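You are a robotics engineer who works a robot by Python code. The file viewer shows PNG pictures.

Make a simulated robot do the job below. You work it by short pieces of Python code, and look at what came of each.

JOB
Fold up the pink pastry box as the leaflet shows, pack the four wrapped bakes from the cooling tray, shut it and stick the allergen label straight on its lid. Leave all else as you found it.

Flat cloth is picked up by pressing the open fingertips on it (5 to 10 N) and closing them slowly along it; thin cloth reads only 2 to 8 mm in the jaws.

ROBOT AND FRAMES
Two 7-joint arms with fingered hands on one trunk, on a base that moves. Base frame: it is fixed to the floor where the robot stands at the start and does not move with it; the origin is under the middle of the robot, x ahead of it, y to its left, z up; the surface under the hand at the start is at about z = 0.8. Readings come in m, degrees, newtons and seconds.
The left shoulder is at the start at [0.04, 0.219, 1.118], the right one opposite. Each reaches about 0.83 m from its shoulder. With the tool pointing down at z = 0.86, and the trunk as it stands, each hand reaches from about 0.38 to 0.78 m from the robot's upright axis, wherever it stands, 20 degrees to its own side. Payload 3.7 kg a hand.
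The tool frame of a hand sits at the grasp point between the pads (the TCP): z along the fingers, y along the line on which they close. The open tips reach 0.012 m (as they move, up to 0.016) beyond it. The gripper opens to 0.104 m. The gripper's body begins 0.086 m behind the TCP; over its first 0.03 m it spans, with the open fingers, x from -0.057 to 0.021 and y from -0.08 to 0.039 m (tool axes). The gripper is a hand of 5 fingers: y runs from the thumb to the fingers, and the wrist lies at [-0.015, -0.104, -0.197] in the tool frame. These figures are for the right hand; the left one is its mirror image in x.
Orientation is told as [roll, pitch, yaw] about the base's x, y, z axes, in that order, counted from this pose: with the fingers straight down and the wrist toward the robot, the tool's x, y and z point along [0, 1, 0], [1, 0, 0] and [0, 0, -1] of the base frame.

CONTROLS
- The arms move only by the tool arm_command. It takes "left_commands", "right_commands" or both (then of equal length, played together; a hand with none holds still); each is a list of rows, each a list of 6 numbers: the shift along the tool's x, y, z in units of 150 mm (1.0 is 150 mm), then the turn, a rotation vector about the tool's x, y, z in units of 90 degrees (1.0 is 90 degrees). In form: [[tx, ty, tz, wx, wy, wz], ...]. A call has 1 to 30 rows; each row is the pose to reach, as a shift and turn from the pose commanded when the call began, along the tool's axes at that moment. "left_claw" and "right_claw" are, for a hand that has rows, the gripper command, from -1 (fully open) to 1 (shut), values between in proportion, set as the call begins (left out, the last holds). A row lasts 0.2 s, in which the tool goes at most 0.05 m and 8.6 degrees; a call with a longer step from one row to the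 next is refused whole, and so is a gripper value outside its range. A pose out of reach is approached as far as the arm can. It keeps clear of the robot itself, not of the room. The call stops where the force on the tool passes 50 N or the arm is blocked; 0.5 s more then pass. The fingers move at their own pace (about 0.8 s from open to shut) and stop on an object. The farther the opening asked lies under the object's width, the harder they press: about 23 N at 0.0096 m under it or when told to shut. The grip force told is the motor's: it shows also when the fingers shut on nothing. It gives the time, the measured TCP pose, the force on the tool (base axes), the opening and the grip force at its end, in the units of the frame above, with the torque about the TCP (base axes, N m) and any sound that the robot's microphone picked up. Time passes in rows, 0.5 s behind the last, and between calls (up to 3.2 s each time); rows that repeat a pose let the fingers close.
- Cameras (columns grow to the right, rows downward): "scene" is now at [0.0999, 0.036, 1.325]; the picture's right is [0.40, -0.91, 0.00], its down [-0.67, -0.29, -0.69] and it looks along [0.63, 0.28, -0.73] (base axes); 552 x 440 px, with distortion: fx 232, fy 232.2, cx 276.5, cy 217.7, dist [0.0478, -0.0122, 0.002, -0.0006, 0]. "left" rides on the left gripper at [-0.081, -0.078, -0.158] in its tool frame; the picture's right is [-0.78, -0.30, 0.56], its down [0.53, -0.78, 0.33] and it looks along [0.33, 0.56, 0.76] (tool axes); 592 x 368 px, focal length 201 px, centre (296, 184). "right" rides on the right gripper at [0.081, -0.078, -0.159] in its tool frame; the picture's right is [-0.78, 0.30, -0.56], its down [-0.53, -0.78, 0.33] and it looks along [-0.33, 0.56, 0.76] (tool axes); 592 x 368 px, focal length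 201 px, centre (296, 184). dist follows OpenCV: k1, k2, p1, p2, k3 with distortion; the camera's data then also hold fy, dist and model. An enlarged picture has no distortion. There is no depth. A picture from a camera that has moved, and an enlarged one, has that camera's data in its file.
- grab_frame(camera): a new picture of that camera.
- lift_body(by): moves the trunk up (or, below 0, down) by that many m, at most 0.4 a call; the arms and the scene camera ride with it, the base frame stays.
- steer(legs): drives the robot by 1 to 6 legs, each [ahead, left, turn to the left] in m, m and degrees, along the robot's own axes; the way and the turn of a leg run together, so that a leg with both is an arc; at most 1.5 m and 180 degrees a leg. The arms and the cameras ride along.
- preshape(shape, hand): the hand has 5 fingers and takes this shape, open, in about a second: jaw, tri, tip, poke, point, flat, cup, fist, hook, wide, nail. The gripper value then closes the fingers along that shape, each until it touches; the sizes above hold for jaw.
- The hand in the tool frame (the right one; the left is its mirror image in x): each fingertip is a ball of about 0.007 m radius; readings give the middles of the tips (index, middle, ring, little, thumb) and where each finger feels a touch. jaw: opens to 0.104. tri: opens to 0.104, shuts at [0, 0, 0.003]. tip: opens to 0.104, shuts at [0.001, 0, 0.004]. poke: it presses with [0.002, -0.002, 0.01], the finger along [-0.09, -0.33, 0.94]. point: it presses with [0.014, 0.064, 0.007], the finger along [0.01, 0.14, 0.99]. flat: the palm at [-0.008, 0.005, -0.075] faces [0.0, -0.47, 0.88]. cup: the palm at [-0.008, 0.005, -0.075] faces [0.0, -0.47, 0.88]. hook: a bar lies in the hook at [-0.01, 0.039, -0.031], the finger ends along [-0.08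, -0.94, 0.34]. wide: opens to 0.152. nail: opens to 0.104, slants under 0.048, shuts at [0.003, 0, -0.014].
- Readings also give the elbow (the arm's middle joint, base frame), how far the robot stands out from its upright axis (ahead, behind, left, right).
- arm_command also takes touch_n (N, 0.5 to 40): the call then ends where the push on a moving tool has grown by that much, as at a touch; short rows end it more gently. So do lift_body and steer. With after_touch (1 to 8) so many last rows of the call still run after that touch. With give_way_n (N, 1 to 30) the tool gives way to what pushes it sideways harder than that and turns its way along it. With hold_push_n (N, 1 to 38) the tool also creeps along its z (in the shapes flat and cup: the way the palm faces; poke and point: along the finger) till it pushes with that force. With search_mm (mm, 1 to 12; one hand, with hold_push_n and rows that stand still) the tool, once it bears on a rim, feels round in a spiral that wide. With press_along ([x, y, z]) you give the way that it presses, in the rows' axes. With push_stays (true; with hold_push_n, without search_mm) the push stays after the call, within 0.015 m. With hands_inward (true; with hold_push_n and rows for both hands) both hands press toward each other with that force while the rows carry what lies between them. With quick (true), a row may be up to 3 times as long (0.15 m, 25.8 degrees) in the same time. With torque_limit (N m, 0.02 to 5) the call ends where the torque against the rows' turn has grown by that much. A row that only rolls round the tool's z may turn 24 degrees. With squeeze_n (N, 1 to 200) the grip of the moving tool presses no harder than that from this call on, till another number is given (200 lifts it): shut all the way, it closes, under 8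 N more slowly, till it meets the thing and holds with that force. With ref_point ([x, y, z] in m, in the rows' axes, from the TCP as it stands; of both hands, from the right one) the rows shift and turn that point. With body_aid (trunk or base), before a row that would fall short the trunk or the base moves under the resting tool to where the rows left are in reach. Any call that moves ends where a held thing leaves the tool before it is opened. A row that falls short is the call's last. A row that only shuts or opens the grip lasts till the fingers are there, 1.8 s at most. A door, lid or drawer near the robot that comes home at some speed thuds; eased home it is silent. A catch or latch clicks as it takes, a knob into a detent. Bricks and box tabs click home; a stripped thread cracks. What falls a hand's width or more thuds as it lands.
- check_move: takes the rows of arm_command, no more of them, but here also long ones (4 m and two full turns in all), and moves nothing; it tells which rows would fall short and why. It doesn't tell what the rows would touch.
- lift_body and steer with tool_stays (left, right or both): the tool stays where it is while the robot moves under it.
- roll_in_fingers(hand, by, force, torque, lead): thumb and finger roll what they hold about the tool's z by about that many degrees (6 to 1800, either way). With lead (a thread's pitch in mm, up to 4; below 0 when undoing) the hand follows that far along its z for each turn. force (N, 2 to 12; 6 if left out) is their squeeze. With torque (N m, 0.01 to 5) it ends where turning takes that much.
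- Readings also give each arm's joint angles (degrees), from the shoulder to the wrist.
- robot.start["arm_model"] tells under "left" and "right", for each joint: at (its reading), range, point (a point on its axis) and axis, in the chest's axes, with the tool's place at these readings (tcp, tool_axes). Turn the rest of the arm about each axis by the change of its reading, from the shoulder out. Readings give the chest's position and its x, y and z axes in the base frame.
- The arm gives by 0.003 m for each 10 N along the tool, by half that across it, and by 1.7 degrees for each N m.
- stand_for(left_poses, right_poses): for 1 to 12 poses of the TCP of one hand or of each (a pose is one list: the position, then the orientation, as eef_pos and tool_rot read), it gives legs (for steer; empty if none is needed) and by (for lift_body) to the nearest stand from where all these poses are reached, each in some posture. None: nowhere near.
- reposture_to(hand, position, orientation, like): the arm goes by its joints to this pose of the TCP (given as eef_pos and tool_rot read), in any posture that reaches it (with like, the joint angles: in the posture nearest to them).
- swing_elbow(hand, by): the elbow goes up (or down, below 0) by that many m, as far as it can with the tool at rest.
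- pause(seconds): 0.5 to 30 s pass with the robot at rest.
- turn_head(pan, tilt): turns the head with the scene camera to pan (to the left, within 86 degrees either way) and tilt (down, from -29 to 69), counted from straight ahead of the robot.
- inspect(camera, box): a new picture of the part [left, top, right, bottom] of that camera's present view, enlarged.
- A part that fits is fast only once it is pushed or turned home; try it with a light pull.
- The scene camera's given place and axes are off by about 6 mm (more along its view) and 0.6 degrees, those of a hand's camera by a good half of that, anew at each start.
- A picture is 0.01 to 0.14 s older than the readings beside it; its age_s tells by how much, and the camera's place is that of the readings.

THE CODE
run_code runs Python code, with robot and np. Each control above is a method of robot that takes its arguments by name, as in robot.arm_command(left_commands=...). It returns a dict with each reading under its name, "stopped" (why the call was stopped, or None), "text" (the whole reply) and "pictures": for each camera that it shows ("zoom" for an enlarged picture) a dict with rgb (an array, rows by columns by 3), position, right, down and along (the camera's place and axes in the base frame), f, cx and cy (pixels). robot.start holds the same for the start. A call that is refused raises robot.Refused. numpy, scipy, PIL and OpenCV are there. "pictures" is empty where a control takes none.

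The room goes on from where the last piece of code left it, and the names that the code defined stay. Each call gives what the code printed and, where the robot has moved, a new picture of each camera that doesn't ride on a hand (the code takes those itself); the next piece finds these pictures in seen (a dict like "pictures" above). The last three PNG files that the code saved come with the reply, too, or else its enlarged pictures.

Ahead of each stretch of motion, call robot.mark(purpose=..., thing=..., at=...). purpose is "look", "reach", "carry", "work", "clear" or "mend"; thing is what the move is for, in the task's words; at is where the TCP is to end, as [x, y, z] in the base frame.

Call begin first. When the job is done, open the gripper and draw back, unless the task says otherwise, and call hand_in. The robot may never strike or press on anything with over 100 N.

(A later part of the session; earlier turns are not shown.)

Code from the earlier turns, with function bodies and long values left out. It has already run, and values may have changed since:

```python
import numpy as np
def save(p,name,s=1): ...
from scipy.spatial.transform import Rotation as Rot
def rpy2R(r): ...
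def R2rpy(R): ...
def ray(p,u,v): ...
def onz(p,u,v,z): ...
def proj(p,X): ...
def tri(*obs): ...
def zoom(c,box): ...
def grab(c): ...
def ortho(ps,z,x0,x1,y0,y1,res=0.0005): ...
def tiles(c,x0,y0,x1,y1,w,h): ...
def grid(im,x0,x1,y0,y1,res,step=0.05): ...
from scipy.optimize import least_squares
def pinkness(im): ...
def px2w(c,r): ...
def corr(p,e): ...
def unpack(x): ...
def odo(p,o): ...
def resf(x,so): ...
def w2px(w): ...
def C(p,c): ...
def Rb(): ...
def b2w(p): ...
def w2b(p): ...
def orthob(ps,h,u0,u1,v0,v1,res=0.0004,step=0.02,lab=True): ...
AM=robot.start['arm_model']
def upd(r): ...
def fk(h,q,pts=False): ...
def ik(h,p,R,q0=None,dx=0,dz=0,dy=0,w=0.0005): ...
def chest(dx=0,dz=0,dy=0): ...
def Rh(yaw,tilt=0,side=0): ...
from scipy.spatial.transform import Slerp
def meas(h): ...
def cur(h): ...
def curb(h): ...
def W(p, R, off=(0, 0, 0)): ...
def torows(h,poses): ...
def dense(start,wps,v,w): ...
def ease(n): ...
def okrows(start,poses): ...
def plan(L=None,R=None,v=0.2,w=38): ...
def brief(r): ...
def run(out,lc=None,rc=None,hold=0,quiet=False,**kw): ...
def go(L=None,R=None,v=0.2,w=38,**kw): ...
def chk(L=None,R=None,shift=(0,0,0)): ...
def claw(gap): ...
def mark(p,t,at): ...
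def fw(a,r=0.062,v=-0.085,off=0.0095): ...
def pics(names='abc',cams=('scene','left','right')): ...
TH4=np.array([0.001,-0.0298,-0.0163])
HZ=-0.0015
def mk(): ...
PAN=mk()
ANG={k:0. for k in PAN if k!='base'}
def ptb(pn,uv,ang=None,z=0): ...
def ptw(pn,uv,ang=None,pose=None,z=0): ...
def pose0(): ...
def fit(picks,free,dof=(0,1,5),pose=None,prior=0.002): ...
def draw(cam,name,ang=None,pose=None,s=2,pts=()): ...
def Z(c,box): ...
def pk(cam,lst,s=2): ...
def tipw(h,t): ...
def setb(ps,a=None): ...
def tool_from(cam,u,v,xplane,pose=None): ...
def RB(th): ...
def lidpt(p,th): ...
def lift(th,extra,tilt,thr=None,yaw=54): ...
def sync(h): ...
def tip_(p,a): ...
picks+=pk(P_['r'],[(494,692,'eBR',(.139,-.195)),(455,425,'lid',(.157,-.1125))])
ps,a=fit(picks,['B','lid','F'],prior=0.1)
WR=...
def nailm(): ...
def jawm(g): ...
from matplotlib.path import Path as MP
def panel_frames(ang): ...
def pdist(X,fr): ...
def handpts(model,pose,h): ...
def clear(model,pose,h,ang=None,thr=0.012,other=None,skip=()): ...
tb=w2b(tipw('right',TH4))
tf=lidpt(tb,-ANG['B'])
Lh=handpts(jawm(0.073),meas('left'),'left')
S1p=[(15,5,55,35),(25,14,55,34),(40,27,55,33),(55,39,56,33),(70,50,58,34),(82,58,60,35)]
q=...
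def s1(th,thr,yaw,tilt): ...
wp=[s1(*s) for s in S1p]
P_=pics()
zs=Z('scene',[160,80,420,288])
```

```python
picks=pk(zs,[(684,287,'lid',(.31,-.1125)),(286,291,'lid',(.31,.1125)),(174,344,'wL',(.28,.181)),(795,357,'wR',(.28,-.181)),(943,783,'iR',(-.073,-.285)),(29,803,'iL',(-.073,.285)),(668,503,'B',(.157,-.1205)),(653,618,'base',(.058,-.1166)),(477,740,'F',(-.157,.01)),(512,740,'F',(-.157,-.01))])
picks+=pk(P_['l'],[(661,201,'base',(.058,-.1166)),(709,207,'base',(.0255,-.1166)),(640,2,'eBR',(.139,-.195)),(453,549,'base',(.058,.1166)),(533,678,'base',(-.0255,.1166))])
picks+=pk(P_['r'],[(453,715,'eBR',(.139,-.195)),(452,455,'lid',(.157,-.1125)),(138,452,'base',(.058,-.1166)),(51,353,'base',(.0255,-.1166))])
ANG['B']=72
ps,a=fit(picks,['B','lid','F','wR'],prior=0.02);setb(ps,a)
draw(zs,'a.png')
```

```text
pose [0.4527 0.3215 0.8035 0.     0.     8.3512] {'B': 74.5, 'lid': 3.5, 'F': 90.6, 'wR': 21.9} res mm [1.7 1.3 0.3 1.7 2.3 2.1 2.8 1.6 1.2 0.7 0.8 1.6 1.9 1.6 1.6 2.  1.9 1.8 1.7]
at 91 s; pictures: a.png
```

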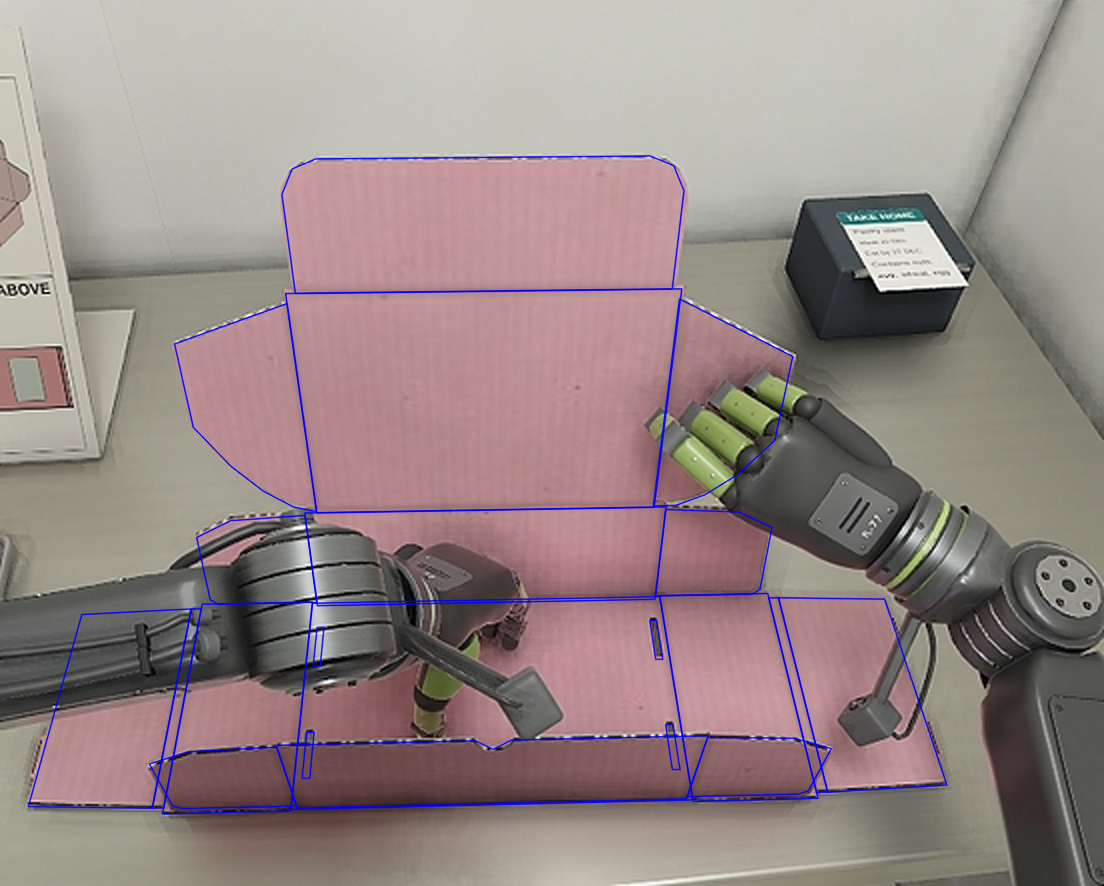

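```python
def fkb(h,q):
    c,A=chest();p,R_,Pj=fk(h,q,True)
    return A@p+c+np.array([0.0015,0.002,-0.0025]),A@R_,Pj@A.T+c
def model_arr(model):
    X=[];rad=[];nm=[]
    for n,a_,b_,r_ in model:
        k=max(1,int(np.linalg.norm(np.subtract(a_,b_))/0.01)+2)
        for s in np.linspace(0,1,k): X.append(np.array(a_)+(np.array(b_)-a_)*s);rad.append(r_);nm.append(n)
    return np.array(X),np.array(rad),nm
def solve_push(h,model,tipo,target,ang,q0,skipn=(),margin=0.005,wq=0.01,other=None,extra=None,qref=None,pans=None):
    X0,rad,nm=model_arr(model);m=np.array([1 if h=='right' else -1,1,1]);X0=X0*m;tipo=np.array(tipo)*m
    fr=panel_frames({**ANG,**ang});rg=np.array(AM[h]['range'],float)+np.array([4,-4])
    if pans: fr={k:v for k,v in fr.items() if k in pans}
    mg=np.array([(-0.0005 if n in skipn else margin) for n in nm]+[0.015]*6);rad=np.concatenate([rad,[0.05]*6])
    qref=np.array(q0 if qref is None else qref,float)
    def f(q):
        p,R_,Pj=fkb(h,q);X=w2b(np.vstack([p+X0@R_.T,Pj[3]+(Pj[5]-Pj[3])*np.linspace(0,1,6)[:,None]]))
        d=np.min([pdist(X,fr_) for fr_ in fr.values()]+[X[:,2]+0.003],0)-rad
        o=[target(w2b(p+R_@tipo))*100,np.maximum(mg-d,0)*60,wq*np.radians(q-qref)*10]
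        if other is not None:
            Y,r2,_=other;o.append(np.maximum(0.025-((np.linalg.norm(X[:,None]-Y,axis=2)-r2).min(1)-rad),0)*30)
        if extra: o.append(extra(w2b(p),Rb().T@R_))
        return np.concatenate(o)
    s=least_squares(f,np.clip(q0,rg[:,0]+.1,rg[:,1]-.1),bounds=(rg[:,0],rg[:,1]),x_scale=20,max_nfev=40)
    p,R_,Pj=fkb(h,s.x);e=f(s.x)
    return s.x,(p,R_),np.abs(e[:3]).max()*10,np.abs(e[3:3+len(rad)]).max()/60*1000
def lid_target(th,lid=5,r0=0.15,v0=-0.095):
    a={**ANG,'B':th,'lid':lid};T=ptb('lid',(0.079+r0,v0),a,z=-0.003-0.0075);o,A,_=panel_frames(a)['lid'];n=np.cross(A[:,0],A[:,1])
    return lambda X:np.array([(X-T)@n,0.25*(X-T)@A[:,0],0.4*(X-T)@A[:,1]])
import time;t0=time.time()
RES2={}
for g in [0.104,0.07]:
    tipo=(0.006,g/2+0.007,0.004)
    R90=np.array([[0,1,0],[0,0,1],[1,0,0.]])
    Rs=Rot.from_euler('x',-25,degrees=True).as_matrix()@R90
    q=ik('right',*W([0.09,-0.095,0.15],Rs,tipo),q0=[30,20,-10,80,60,-60,0])[0]
    out={}
    for seq in [[90,105,120,135],[75,60,48]]:
        qq=q if not out else out[90][0]
        for th in seq:
            qq,ps_,e,pen=solve_push('right',jawm(g),tipo,lid_target(th),{'B':th,'lid':5 if th>70 else 1,'wR':12},qq,skipn=('ixD','miD'),pans=['lid','wR','eBR','B','tuck','eFR','F'])
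            out[th]=(qq,ps_);print(g,th,qq.round(),round(e,1),round(pen,1),w2b(ps_[0]).round(3),(Rb().T@ps_[1])[:,1].round(2),(Rb().T@ps_[1])[:,2].round(2))
    RES2[g]=out
print(time.time()-t0)
```

```text
0.104 90 [ 34.  22.  -5.  85.  83. -93.  14.] 0.0 0.0 [ 0.033 -0.129  0.152] [ 0.87  0.48 -0.11] [-0.46  0.72 -0.52]
0.104 105 [ 33.  27. -10.  86.  91. -95.   3.] 0.0 0.0 [ 0.002 -0.138  0.144] [ 0.77  0.64 -0.02] [-0.52  0.6  -0.6 ]
0.104 120 [ 33.  31. -14.  92.  90. -97.  -4.] 0.0 0.0 [-0.027 -0.144  0.13 ] [ 0.65  0.76 -0.02] [-0.52  0.43 -0.74]
0.104 135 [ 32.  33. -19.  98.  86. -99. -11.] 0.0 0.0 [-0.05  -0.149  0.111] [ 0.53  0.85 -0.06] [-0.47  0.24 -0.85]
0.104 75 [ 10.   1.  13.  84. 102. -57. -80.] 7.4 12.7 [ 0.097 -0.128  0.089] [0.42 0.13 0.9 ] [ 0.58  0.72 -0.38]
0.104 60 [  21.   16.   -3.   91.   74.  -54. -110.] 0.5 12.6 [ 0.157 -0.153  0.115] [-0.02  0.95  0.32] [ 0.87  0.17 -0.47]
0.104 48 [  21.   12.   -1.   84.   83.  -49. -153.] 0.5 5.6 [ 0.186 -0.154  0.116] [-0.13  0.99  0.  ] [ 0.99  0.13 -0.08]
0.07 90 [ 25.  13.   6.  79.  91. -84.  -5.] 0.4 0.4 [ 0.047 -0.117  0.135] [0.9  0.37 0.22] [-0.3   0.9  -0.31]
0.07 105 [ 33.  16.  -1.  59. 108. -97. -61.] 0.2 0.1 [ 0.035 -0.122  0.111] [0.35 0.55 0.76] [-0.24  0.84 -0.49]
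0.07 120 [  30.   16.   -2.   59.  110. -102.  -62.] 0.0 0.0 [ 0.    -0.121  0.097] [0.3  0.56 0.77] [-0.33  0.82 -0.46]
0.07 135 [  28.   16.   -4.   58.  111. -107.  -64.] 0.0 0.0 [-0.03  -0.122  0.074] [0.27 0.59 0.76] [-0.42  0.78 -0.46]
0.07 75 [  7.  -7.  17.  89.  93. -52. -34.] 6.4 13.6 [ 0.084 -0.105  0.099] [ 0.81 -0.28  0.51] [ 0.4   0.91 -0.13]
0.07 60 [ -1. -19.  -5. 105. -25. -26.  54.] 7.6 13.7 [ 0.112 -0.086  0.081] [ 0.64 -0.66  0.4 ] [ 0.75  0.4  -0.53]
0.07 48 [ 10. -16. -16.  93. -69. -35.  22.] 3.8 8.8 [ 0.147 -0.108  0.092] [0.73 0.23 0.65] [ 0.66 -0.5  -0.56]
14.08790636062622
at 91 s; pictures: none, as the robot has not moved
```

```python
t0=time.time()
g=0.104;tipo=(0.006,0.059,0.004);out=dict(RES2[g]);
qq,ps_=out[90]
for th in [82,74,66,58,50,44]:
    pb=w2b(ps_[0]);Rbb=Rb().T@ps_[1];d=-8 if th>44 else -6
    p1=lidpt(pb,d);R1=RB(d)@Rbb
    q1,e1,a1,_=ik('right',*W(p1,R1),q0=qq)
    qq,ps_,e,pen=solve_push('right',jawm(g),tipo,lid_target(th,lid=3 if th>60 else 0),{'B':th,'lid':3 if th>60 else 0,'wR':12},q1,qref=qq,skipn=('ixD','miD'),pans=['lid','wR','eBR','B','tuck','eFR','F'],wq=0.02)
    out[th]=(qq,ps_);print(th,qq.round(),round(e,1),round(pen,1),w2b(ps_[0]).round(3),(Rb().T@ps_[1])[:,1].round(2),(Rb().T@ps_[1])[:,2].round(2),clear(jawm(g),ps_,'right',{'B':th,'lid':3 if th>60 else 0,'wR':12},thr=0.008))
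S2=out
for th in [90,105,120,135]: print(th,clear(jawm(g),S2[th][1],'right',{'B':th,'lid':5,'wR':12},thr=0.008))
print(time.time()-t0)
```

```text
82 [ 40.  21.  -7.  72.  84. -95.  12.] 0.0 0.1 [ 0.058 -0.13   0.153] [ 0.85  0.5  -0.16] [-0.52  0.72 -0.46] {'ixD/lid': 0, 'miD/lid': 3, 'riD/lid': 8, 'hand/wR': 5, 'thenar/wR': 7, 'miD/wR': 6, 'riD/wR': 8}
74 [ 45.  19.  -7.  60.  86. -96.  10.] 0.0 0.1 [ 0.078 -0.131  0.149] [ 0.84  0.51 -0.2 ] [-0.55  0.76 -0.35] {'ixD/lid': 0, 'miD/lid': 3, 'hand/wR': 5, 'miD/wR': 7}
66 [ 48.  16.  -5.  47.  88. -96.   7.] 0.0 0.1 [ 0.097 -0.13   0.142] [ 0.84  0.5  -0.22] [-0.54  0.82 -0.2 ] {'ixD/lid': 0, 'miD/lid': 4, 'hand/wR': 5}
58 [ 47.  13.   1.  36.  94. -92.   6.] 0.0 0.1 [ 0.115 -0.125  0.128] [ 0.87  0.44 -0.22] [-0.43  0.9   0.07] {'ixD/lid': 0, 'miD/lid': 5, 'hand/wR': 5}
50 [ 46.  12.   3.  32.  95. -88.   7.] 0.0 0.0 [ 0.129 -0.121  0.116] [ 0.89  0.38 -0.25] [-0.35  0.92  0.16] {'ixD/lid': 0, 'miD/lid': 6, 'hand/wR': 5, 'handI/wR': 8, 'ixD/wR': 8}
44 [ 47.  11.   3.  29.  95. -85.   6.] 0.0 0.1 [ 0.139 -0.118  0.106] [ 0.9   0.34 -0.28] [-0.3   0.94  0.19] {'ixD/lid': 0, 'miD/lid': 7, 'hand/wR': 5, 'handI/wR': 6, 'ixD/wR': 7, 'wrist/table': 5}
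90 {'ixD/lid': 0, 'miD/lid': 1, 'riD/lid': 5, 'hand/wR': 5, 'thenar/wR': 5, 'miD/wR': 4, 'riD/wR': 5}
105 {'ixD/lid': 0, 'miD/lid': 1, 'riD/lid': 5, 'thenar/wR': 6, 'miD/wR': 4, 'riD/wR': 5}
120 {'ixD/lid': 0, 'miD/lid': 1, 'riD/lid': 5, 'miD/wR': 4, 'riD/wR': 5}
135 {'ixD/lid': 0, 'miD/lid': 0, 'riD/lid': 5, 'miD/wR': 4, 'riD/wR': 5}
5.523633241653442
at 91 s; pictures: none, as the robot has not moved
```

```python
sync('right')
def s1b(pt,th,thr,yaw,tilt): return W(lidpt(pt,th),RB(thr)@Rh(yaw,tilt),TH4)
wp=[s1(68,48,58,34),s1(52,36,56,33),s1b([0.2,-0.18,-0.008],47,31,56,33),s1b([0.2,-0.225,-0.002],47,26,56,33),s1b([0.195,-0.265,0.01],48,18,54,33)]
for w_ in wp[1:]: print(clear(nailm(),w_,'right',{'B':47,'lid':0,'wR':12}),ik('right',*w_)[:2])
chk(R=wp)
mark('clear','back wall of the box',wp[-1][0])
r=go(R=wp,v=0.11,w=32)
P_=pics()
zs=Z('scene',[160,80,420,288]);save(zs,'a.png',2)
```

```text
{'thD/wR': -7, 'thP/wR': 4} (array([  26.2047,   15.6117,   -6.9295,   74.2563,  101.8469,  -50.5231, -108.5964]), np.float64(5.194280682349216e-07))
{'ixD/wR': -1, 'mid/wR': -3, 'ring/wR': 0, 'lit/wR': 8} (array([  29.4572,   18.2078,   -7.1228,   68.6145,  102.4129,  -53.2823, -105.4023]), np.float64(5.231526981758222e-07))
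{'ixD/wR': -5, 'ixM/wR': 5} (array([ 31.3339,  23.3003,  -6.618 ,  66.2951, 103.4506, -57.3378, -99.963 ]), np.float64(5.715235366548671e-07))
{} (array([ 31.6322,  28.6882,  -6.6286,  67.2008, 102.3068, -59.3999, -89.0674]), np.float64(6.728603051741724e-07))
every row is in reach
right fingertips at the last pose, as now bent (base frame): [[0.65, 0.124, 0.934], [0.636, 0.078, 0.937], [0.644, 0.064, 0.945], [0.65, 0.055, 0.952], [0.638, 0.081, 0.895]]
t=94.1 stopped=None
 l p=[0.0038 0.0111 0.0109] rpy=[ -0.3  -0.5 -31.7] F=[ 0.4  1.5 24.1] gap=0.0769 gf=3.1 q=[ 57  29 -82 108  31 -64  53]
 r p=[ 0.1678 -0.2377  0.1012] rpy=[-19.2 -41.9  65.7] F=[-0.8  0.  -0.9] gap=0.0450 gf=0.0 q=[ 31  30  -8  68 103 -58 -88]
 # left_still pressing with: 24
 # left_touch: [[-0.0097, 0.0468, 0.0105], [0.0101, 0.0426, 0.0115], -, -, [-0.003, -0.0543, 0.0104]]
 # right joints allow a turn about the tool's z of: [40.0, -110.0]
at 94 s; pictures: scene, b.png, c.png, a.png
```

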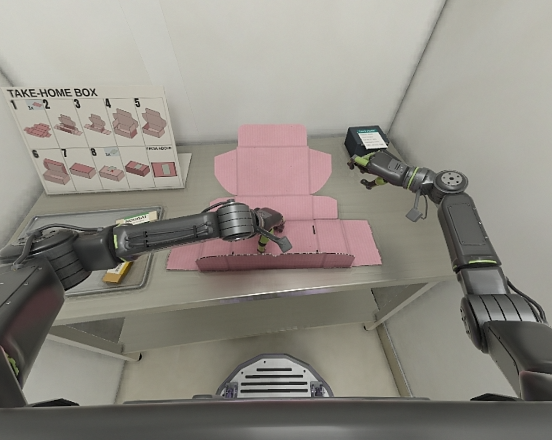

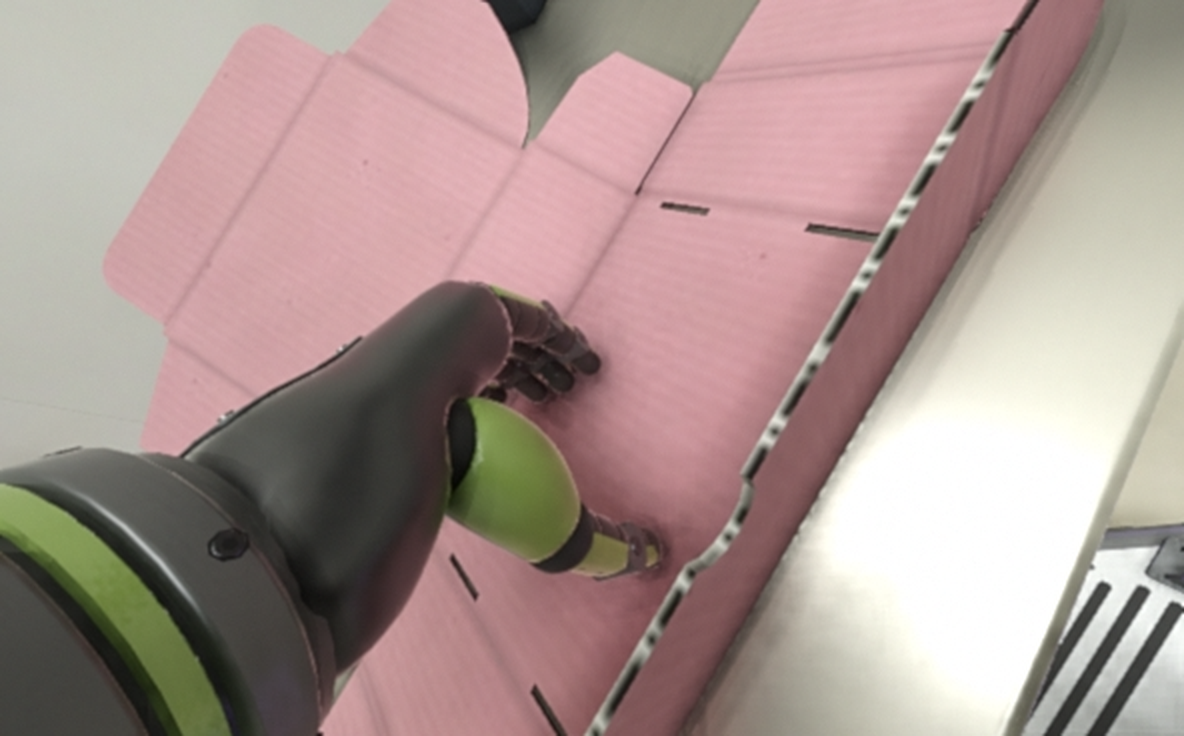

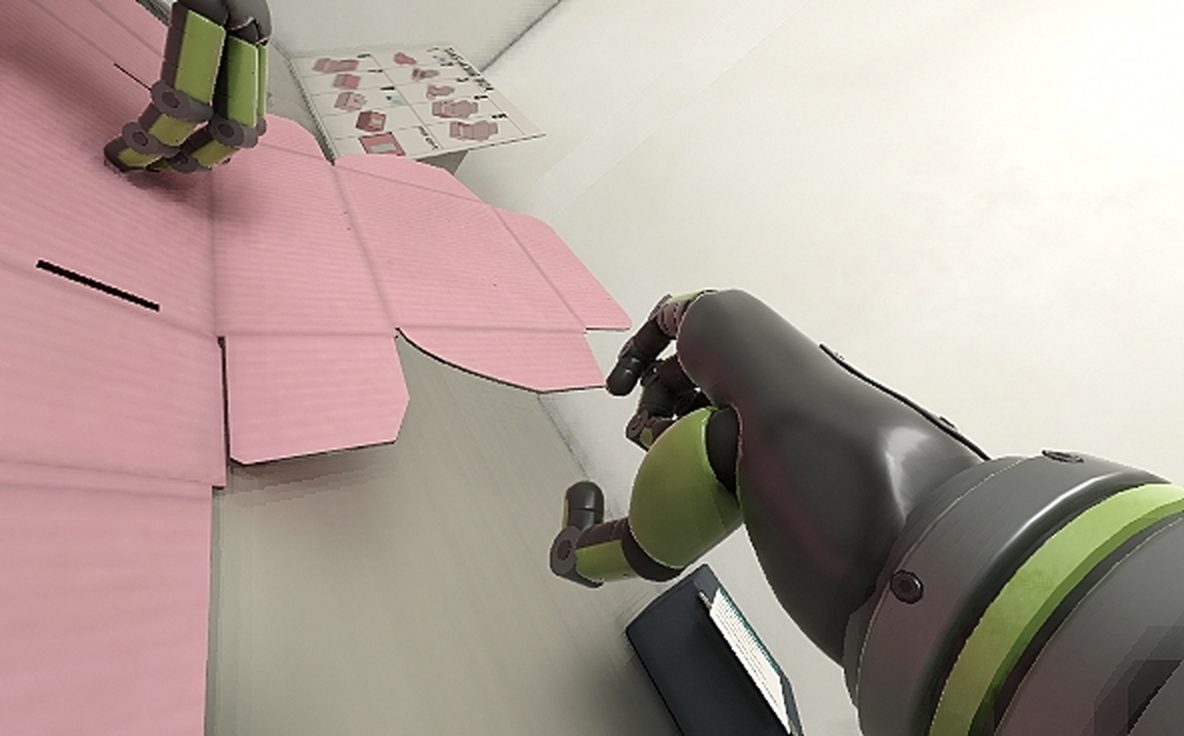

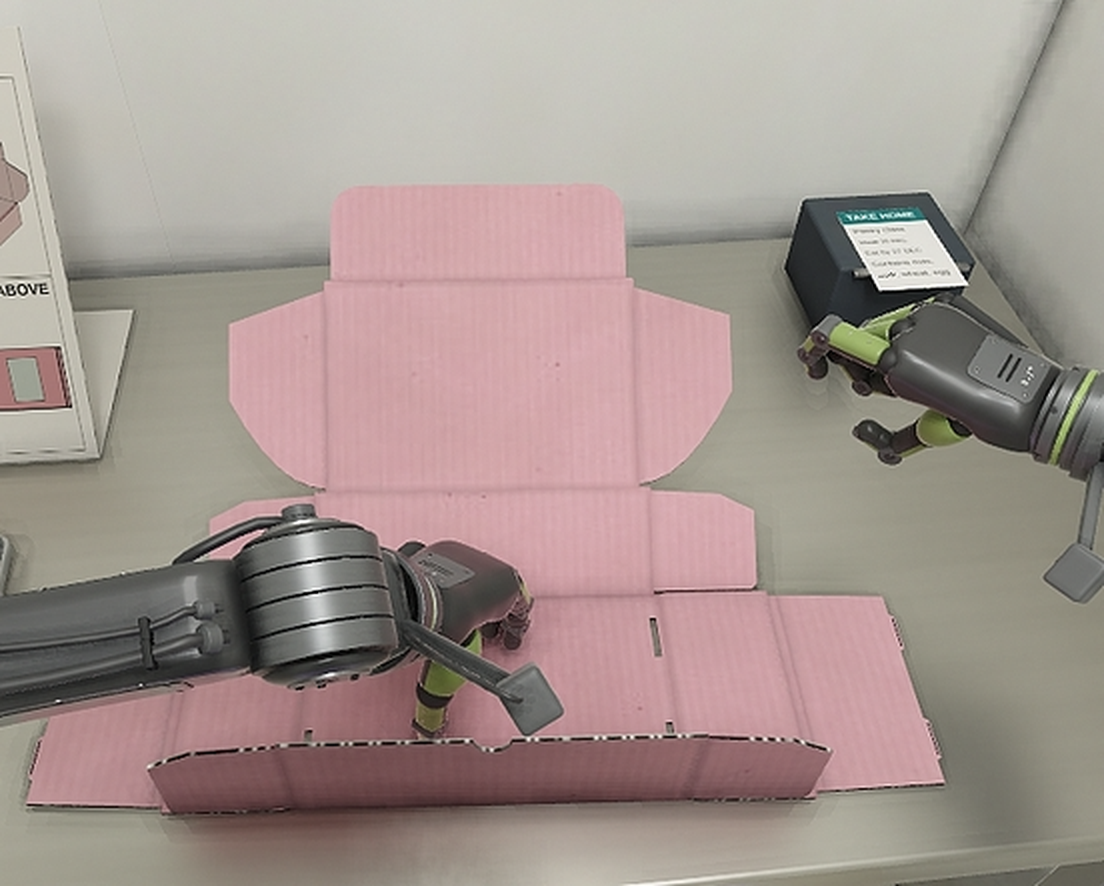

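```python
picks=pk(zs,[(632,278,'lid',(.31,-.1125)),(325,281,'lid',(.31,.1125)),(229,324,'wL',(.28,.181)),(729,315,'wR',(.28,-.181)),(943,784,'iR',(-.073,-.285)),(27,804,'iL',(-.073,.285)),(753,509,'eBR',(.139,-.195)),(653,618,'base',(.058,-.1166)),(476,740,'F',(-.157,.01)),(511,740,'F',(-.157,-.01))])
picks+=pk(P_['l'],[(660,204,'base',(.058,-.1166)),(709,210,'base',(.0255,-.1166)),(617,52,'eBR',(.139,-.195)),(452,555,'base',(.058,.1166)),(534,686,'base',(-.0255,.1166)),(335,52,'lid',(.31,-.1125))])
picks+=pk(P_['r'],[(396,440,'eBR',(.139,-.195)),(398,329,'lid',(.157,-.1125)),(158,307,'base',(.058,-.1166)),(38,264,'base',(.0255,-.1166)),(538,390,'wR',(.224,-.181))])
ANG['B']=40
ps,a=fit(picks,['B','lid','F','wR'],prior=0.02);setb(ps,a)
```

```text
pose [0.4541 0.3211 0.8035 0.     0.     8.4026] {'B': 34.6, 'lid': -0.5, 'F': 90.3, 'wR': 6.3} res mm [2.2 2.4 1.6 1.4 2.3 1.3 2.2 0.8 0.6 0.3 2.2 3.2 1.3 1.5 1.8 1.4 0.9 2.3 1.8 1.4 2.5]
at 94 s; pictures: none, as the robot has not moved
```

```python
t0=time.time()
g=0.104;tipo=(0.006,0.059,0.004)
def wr_extra(p,R_):
    w=p+R_@np.array([-0.015,-0.083,-0.228]);return np.array([max(0.10-w[2],0)*60])
S3={}
for th in [90,105,120,135]: S3[th]=S2[th]
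qq,ps_=S2[90]
prev=90
for th,r0,v0 in [(78,0.15,-0.098),(66,0.15,-0.105),(55,0.155,-0.118),(45,0.16,-0.132),(35,0.16,-0.145)]:
    lid=3 if th>60 else 0
    q1=S2[{78:82,66:66,55:58,45:44,35:44}[th]][0]
    qq,ps_,e,pen=solve_push('right',jawm(g),tipo,lid_target(th,lid=lid,r0=r0,v0=v0),{'B':th,'lid':lid,'wR':7},q1,qref=qq,skipn=('ixD','miD'),pans=['lid','wR','eBR','B','tuck','eFR','F'],wq=0.02,extra=wr_extra,margin=0.006)
    S3[th]=(qq,ps_);print(th,qq.round(),round(e,1),round(pen,1),w2b(ps_[0]).round(3),(Rb().T@ps_[1])[:,1].round(2),(Rb().T@ps_[1])[:,2].round(2),clear(jawm(g),ps_,'right',{'B':th,'lid':lid,'wR':7},thr=0.01))
LH2=W([-0.008,0.25,0.011],Rh(-12))
for th in [120,135,140]: print('L',th,clear(jawm(0.085),LH2,'left',{'B':th,'lid':5},thr=0.025,skip=['iL','sL','oL','table']))
chk(L=[LH2])
print(time.time()-t0)
```

```text
78 [ 46.  19.  -8.  59.  86. -99.   8.] 0.0 0.2 [ 0.07  -0.136  0.152] [ 0.81  0.55 -0.2 ] [-0.59  0.73 -0.36] {'ixD/lid': 0, 'miD/lid': 3, 'riD/lid': 8, 'hand/wR': 6, 'ixD/wR': 7, 'miD/wR': 5, 'riD/wR': 8}
66 [ 49.  17.  -5.  43.  89. -97.   5.] 0.1 0.1 [ 0.097 -0.14   0.141] [ 0.83  0.51 -0.22] [-0.55  0.82 -0.17] {'ixD/lid': 0, 'miD/lid': 4, 'hand/wR': 6, 'handI/wR': 10, 'ixD/wR': 2, 'miD/wR': 4}
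55 [ 50.  17.  -4.  41.  87. -91.   6.] 0.0 0.0 [ 0.124 -0.147  0.129] [ 0.89  0.4  -0.24] [-0.44  0.87 -0.19] {'ixD/lid': 1, 'miD/lid': 10, 'hand/wR': 9, 'handI/wR': 8, 'ixD/wR': 0, 'miD/wR': 8}
45 [ 50.  17.  -4.  39.  85. -85.   6.] 0.0 0.0 [ 0.145 -0.155  0.116] [ 0.92  0.3  -0.26] [-0.35  0.91 -0.22] {'ixD/wR': 2, 'ixP/wR': 8}
35 [ 50.  17.  -4.  37.  83. -81.   7.] 0.0 0.0 [ 0.16  -0.163  0.095] [ 0.93  0.2  -0.29] [-0.28  0.93 -0.24] {'ixD/wR': 3, 'ixP/wR': 8}
L 120 {}
L 135 {}
L 140 {}
every row is in reach
left fingertips at the last pose, as now bent (base frame): [[0.449, 0.561, 0.798], [0.449, 0.579, 0.799], [0.452, 0.594, 0.803], [0.455, 0.61, 0.817], [0.358, 0.573, 0.8]]
3.1398937702178955
at 94 s; pictures: scene
```

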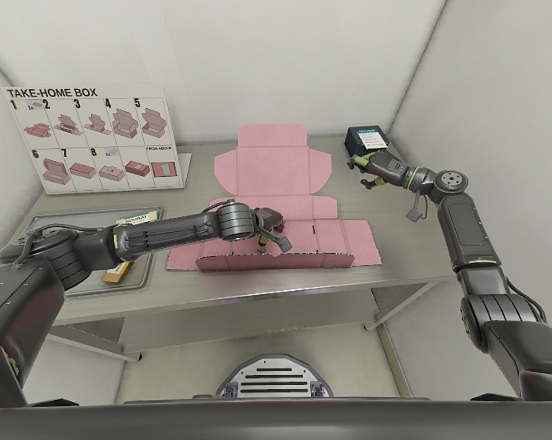

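```python
sync('left');sync('right')
p35,R35=S3[35][1]
nB=Rb()@np.array([-np.sin(np.radians(35)),0,np.cos(np.radians(35))])
pre=(p35+Rb()@np.array([0.004,-0.062,0.0])-nB*0.006,R35)
pr,Rr=cur('right')
mid=((pr+pre[0])/2+Rb()@np.array([-0.005,-0.025,0.008]),Slerp([0,1],Rot.from_matrix([Rr,R35]))(0.5).as_matrix())
pl,Rl=curb('left')
Lw=[W(pl+[0,0.004,0.018],Rl),W([-0.004,0.12,0.04],Rh(-22)),W([-0.008,0.235,0.034],Rh(-13)),W([-0.008,0.25,0.024],Rh(-12))]
out=plan(L=Lw,R=[mid,pre],v=0.18)
print([clear(jawm(0.104),ps_,'right',thr=0.01) for ps_ in [cur('right')]+out['right']])
print([clear(jawm(0.085),ps_,'left',thr=0.006) for ps_ in out['left']])
chk(R=[mid,pre,S3[35][1]]+[S3[t][1] for t in [45,55,66,78,90,105,120,135]])
```

```text
[{}, {}, {}, {}, {}, {}, {}, {}, {}, {}, {}, {}, {}, {}, {}, {}]
[{'thD/base': 1, 'ixD/base': 1, 'miD/base': 1, 'riD/base': 4, 'thD/table': 4, 'ixD/table': 4, 'miD/table': 4}, {}, {}, {}, {}, {}, {}, {}, {}, {}, {}, {}, {}, {}, {}]
right hand would fall short: row 2 (row 2: joint 4 at its end (1 is at the shoulder); short by 0.004 m and 6.0 degrees; another posture of the arm reaches the last pose; with body_aid the robot looks for a place from which the rows are in reach)
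right fingertips at the last pose, as now bent (base frame): [[0.443, 0.192, 0.925], [0.454, 0.152, 0.949], [0.469, 0.142, 0.948], [0.48, 0.136, 0.948], [0.419, 0.138, 0.929]]
at 94 s; pictures: scene
```

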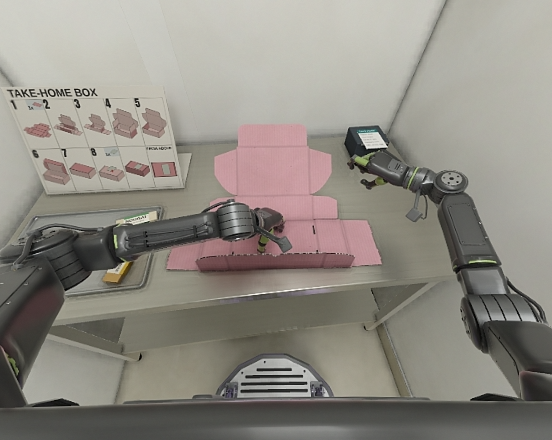

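```python
pre=(p35+Rb()@np.array([-0.016,-0.056,-0.010])-nB*0.004,R35)
mid=((pr+pre[0])/2+Rb()@np.array([-0.01,-0.02,0.008]),Slerp([0,1],Rot.from_matrix([Rr,R35]))(0.5).as_matrix())
out=plan(L=Lw,R=[mid,pre],v=0.18)
print([clear(jawm(0.104),ps_,'right',thr=0.01) for ps_ in out['right']])
t=robot.check_move(right_commands=torows('right',[mid,pre,S3[35][1]]+[S3[t][1] for t in [45,55,66,78,90,105,120,135]]))['text'];print(t)
if t.startswith('every'):
    mark('reach','lid of the box: fingers behind it',pre[0])
    upd(robot.preshape(shape='jaw',hand='right'))
    sync('left');sync('right')
    r=go(L=Lw,R=[mid,pre],v=0.18,lc=claw(0.085),rc=-1)
    sync('left')
    mark('work','pink pastry box: hold down',LH2[0])
    r=run({'left':[W([-0.008,0.25,z],Rh(-12)) for z in [0.018,0.013,0.012,0.012]]},hold_push_n=32,push_stays=True)
    print(r['left_fingertips'])
    P_=pics()
    zs=Z('scene',[140,80,420,304]);draw(zs,'a.png')
```

```text
[{}, {}, {}, {}, {}, {}, {}, {}, {}, {}, {}, {}, {}, {}, {}]
every row is in reach
right fingertips at the last pose, as now bent (base frame): [[0.443, 0.192, 0.925], [0.454, 0.152, 0.949], [0.469, 0.142, 0.948], [0.48, 0.136, 0.948], [0.419, 0.138, 0.929]]
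t=99.3 stopped=None
 l p=[-0.0082  0.2494  0.0267] rpy=[  0.4   0.8 -12.1] F=[0.2 0.5 0.6] gap=0.0859 gf=0.1 q=[ 52  67 -76 122  35 -56  56]
 r p=[ 0.1471 -0.219   0.083 ] rpy=[76.  16.9 12.5] F=[ 0.1 -0.7  0.6] gap=0.1013 gf=0.0 q=[ 53  26 -23  28 104 -80  -2]
 # left joints allow a turn about the tool's z of: [210.0, -120.0]
 # right joints allow a turn about the tool's z of: [50.0, -10.0]
t=100.6 stopped=None
 l p=[-0.0043  0.2481  0.0105] rpy=[ -0.   -0.8 -11.6] F=[-1.2  3.3 29.9] gap=0.0849 gf=0.0 q=[ 48  65 -76 119  31 -53  58]
 r p=[ 0.1452 -0.2202  0.0831] rpy=[76.  16.8 12.5] F=[0.  0.1 0.3] gap=0.1013 gf=0.0 q=[ 53  26 -23  27 104 -80  -2]
 # left_still pressing with: 32
 # left_touch: [-, [0.0088, 0.0465, 0.0111], -, -, [-0.0031, -0.0584, 0.0084]]
 # left joints allow a turn about the tool's z of: [30.0, -120.0]
[[-0.0063, 0.0487, 0.0035], [0.0125, 0.046, 0.0032], [0.0265, 0.05, -0.0009], [0.0421, 0.0469, -0.0143], [-0.0003, -0.0531, 0.0029]]
at 101 s; pictures: scene, b.png, c.png, a.png
```

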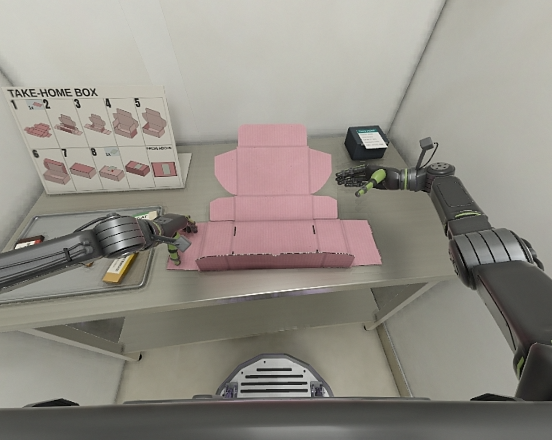

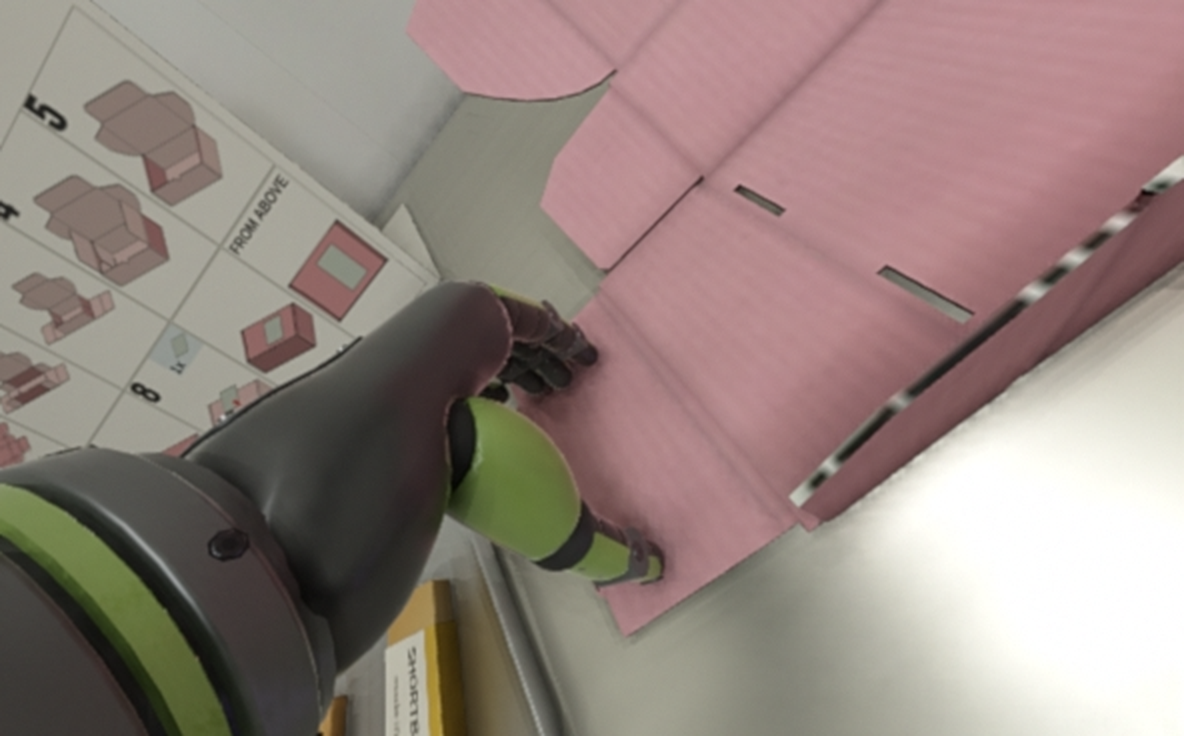

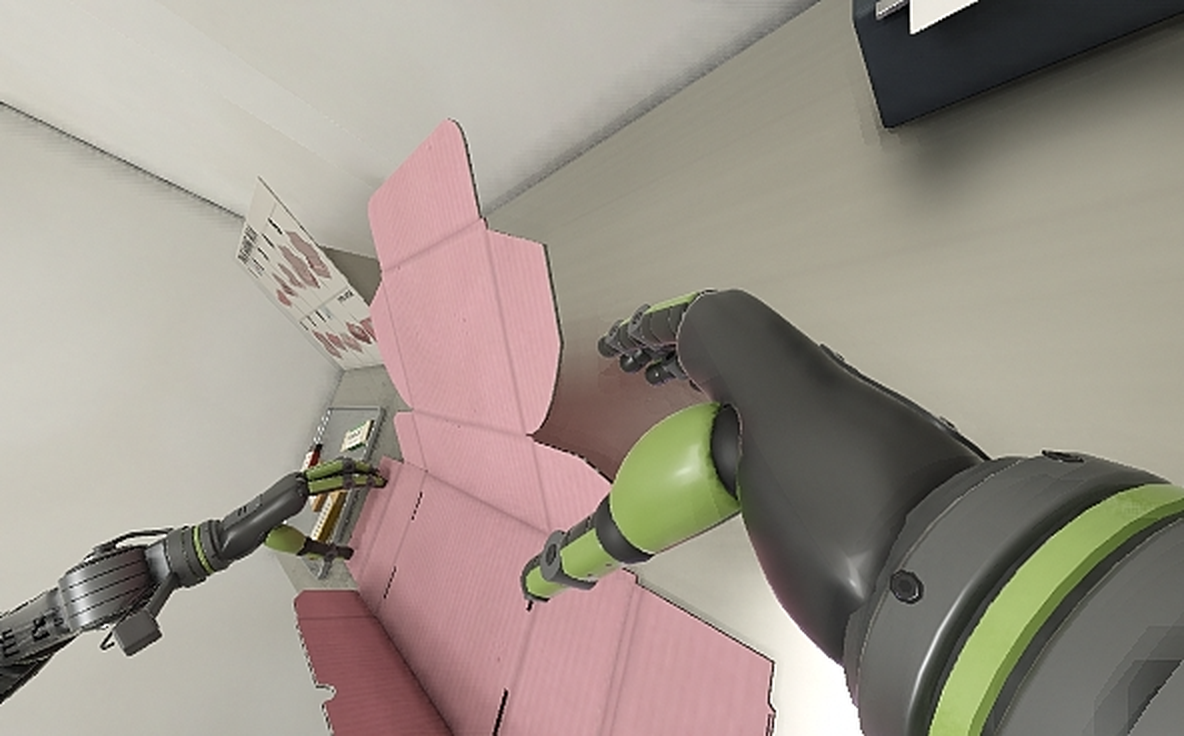

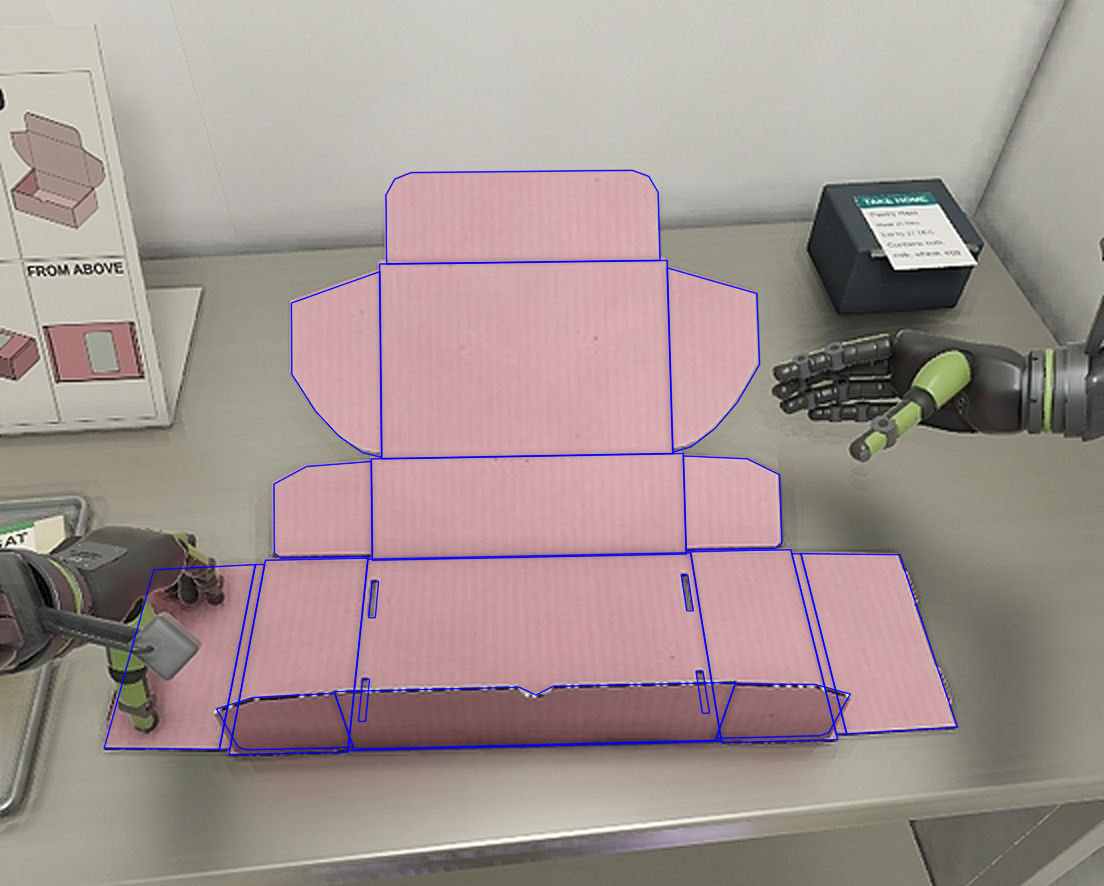

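```python
sync('right')
ent=(p35+Rb()@np.array([-0.002,-0.02,-0.002])-nB*0.006,R35)
wp=[ent,S3[35][1]]+[S3[t][1] for t in [45,55,66,78,90,105]]
mark('work','back wall of the box: crease it past upright',S3[135][1][0])
r=go(R=wp,v=0.075,w=22)
P_=pics()
zs=Z('scene',[130,70,440,318]);save(zs,'a.png',2)
```

```text
t=105.5 stopped=None
 l p=[-0.0045  0.2458  0.0106] rpy=[ -0.2  -1.1 -12.1] F=[-1.4  0.3 29.9] gap=0.0849 gf=0.6 q=[ 48  65 -76 119  31 -52  58]
 r p=[ 0.0002 -0.1384  0.1442] rpy=[53.   1.4 39.8] F=[ 1.1 -0.3  0.7] gap=0.1014 gf=0.1 q=[ 38  38 -26  86 103 -82   1]
 # left_still pressing with: 32
 # left_touch: [[-0.0092, 0.0522, 0.011], [0.0106, 0.0516, 0.0113], -, -, [-0.0019, -0.0601, 0.0089]]
 # right_touch: [[0.0056, 0.0462, 0.0097], -, -, -, -]
 # right joints allow a turn about the tool's z of: [160.0, -70.0]
at 106 s; pictures: scene, b.png, c.png, a.png
```

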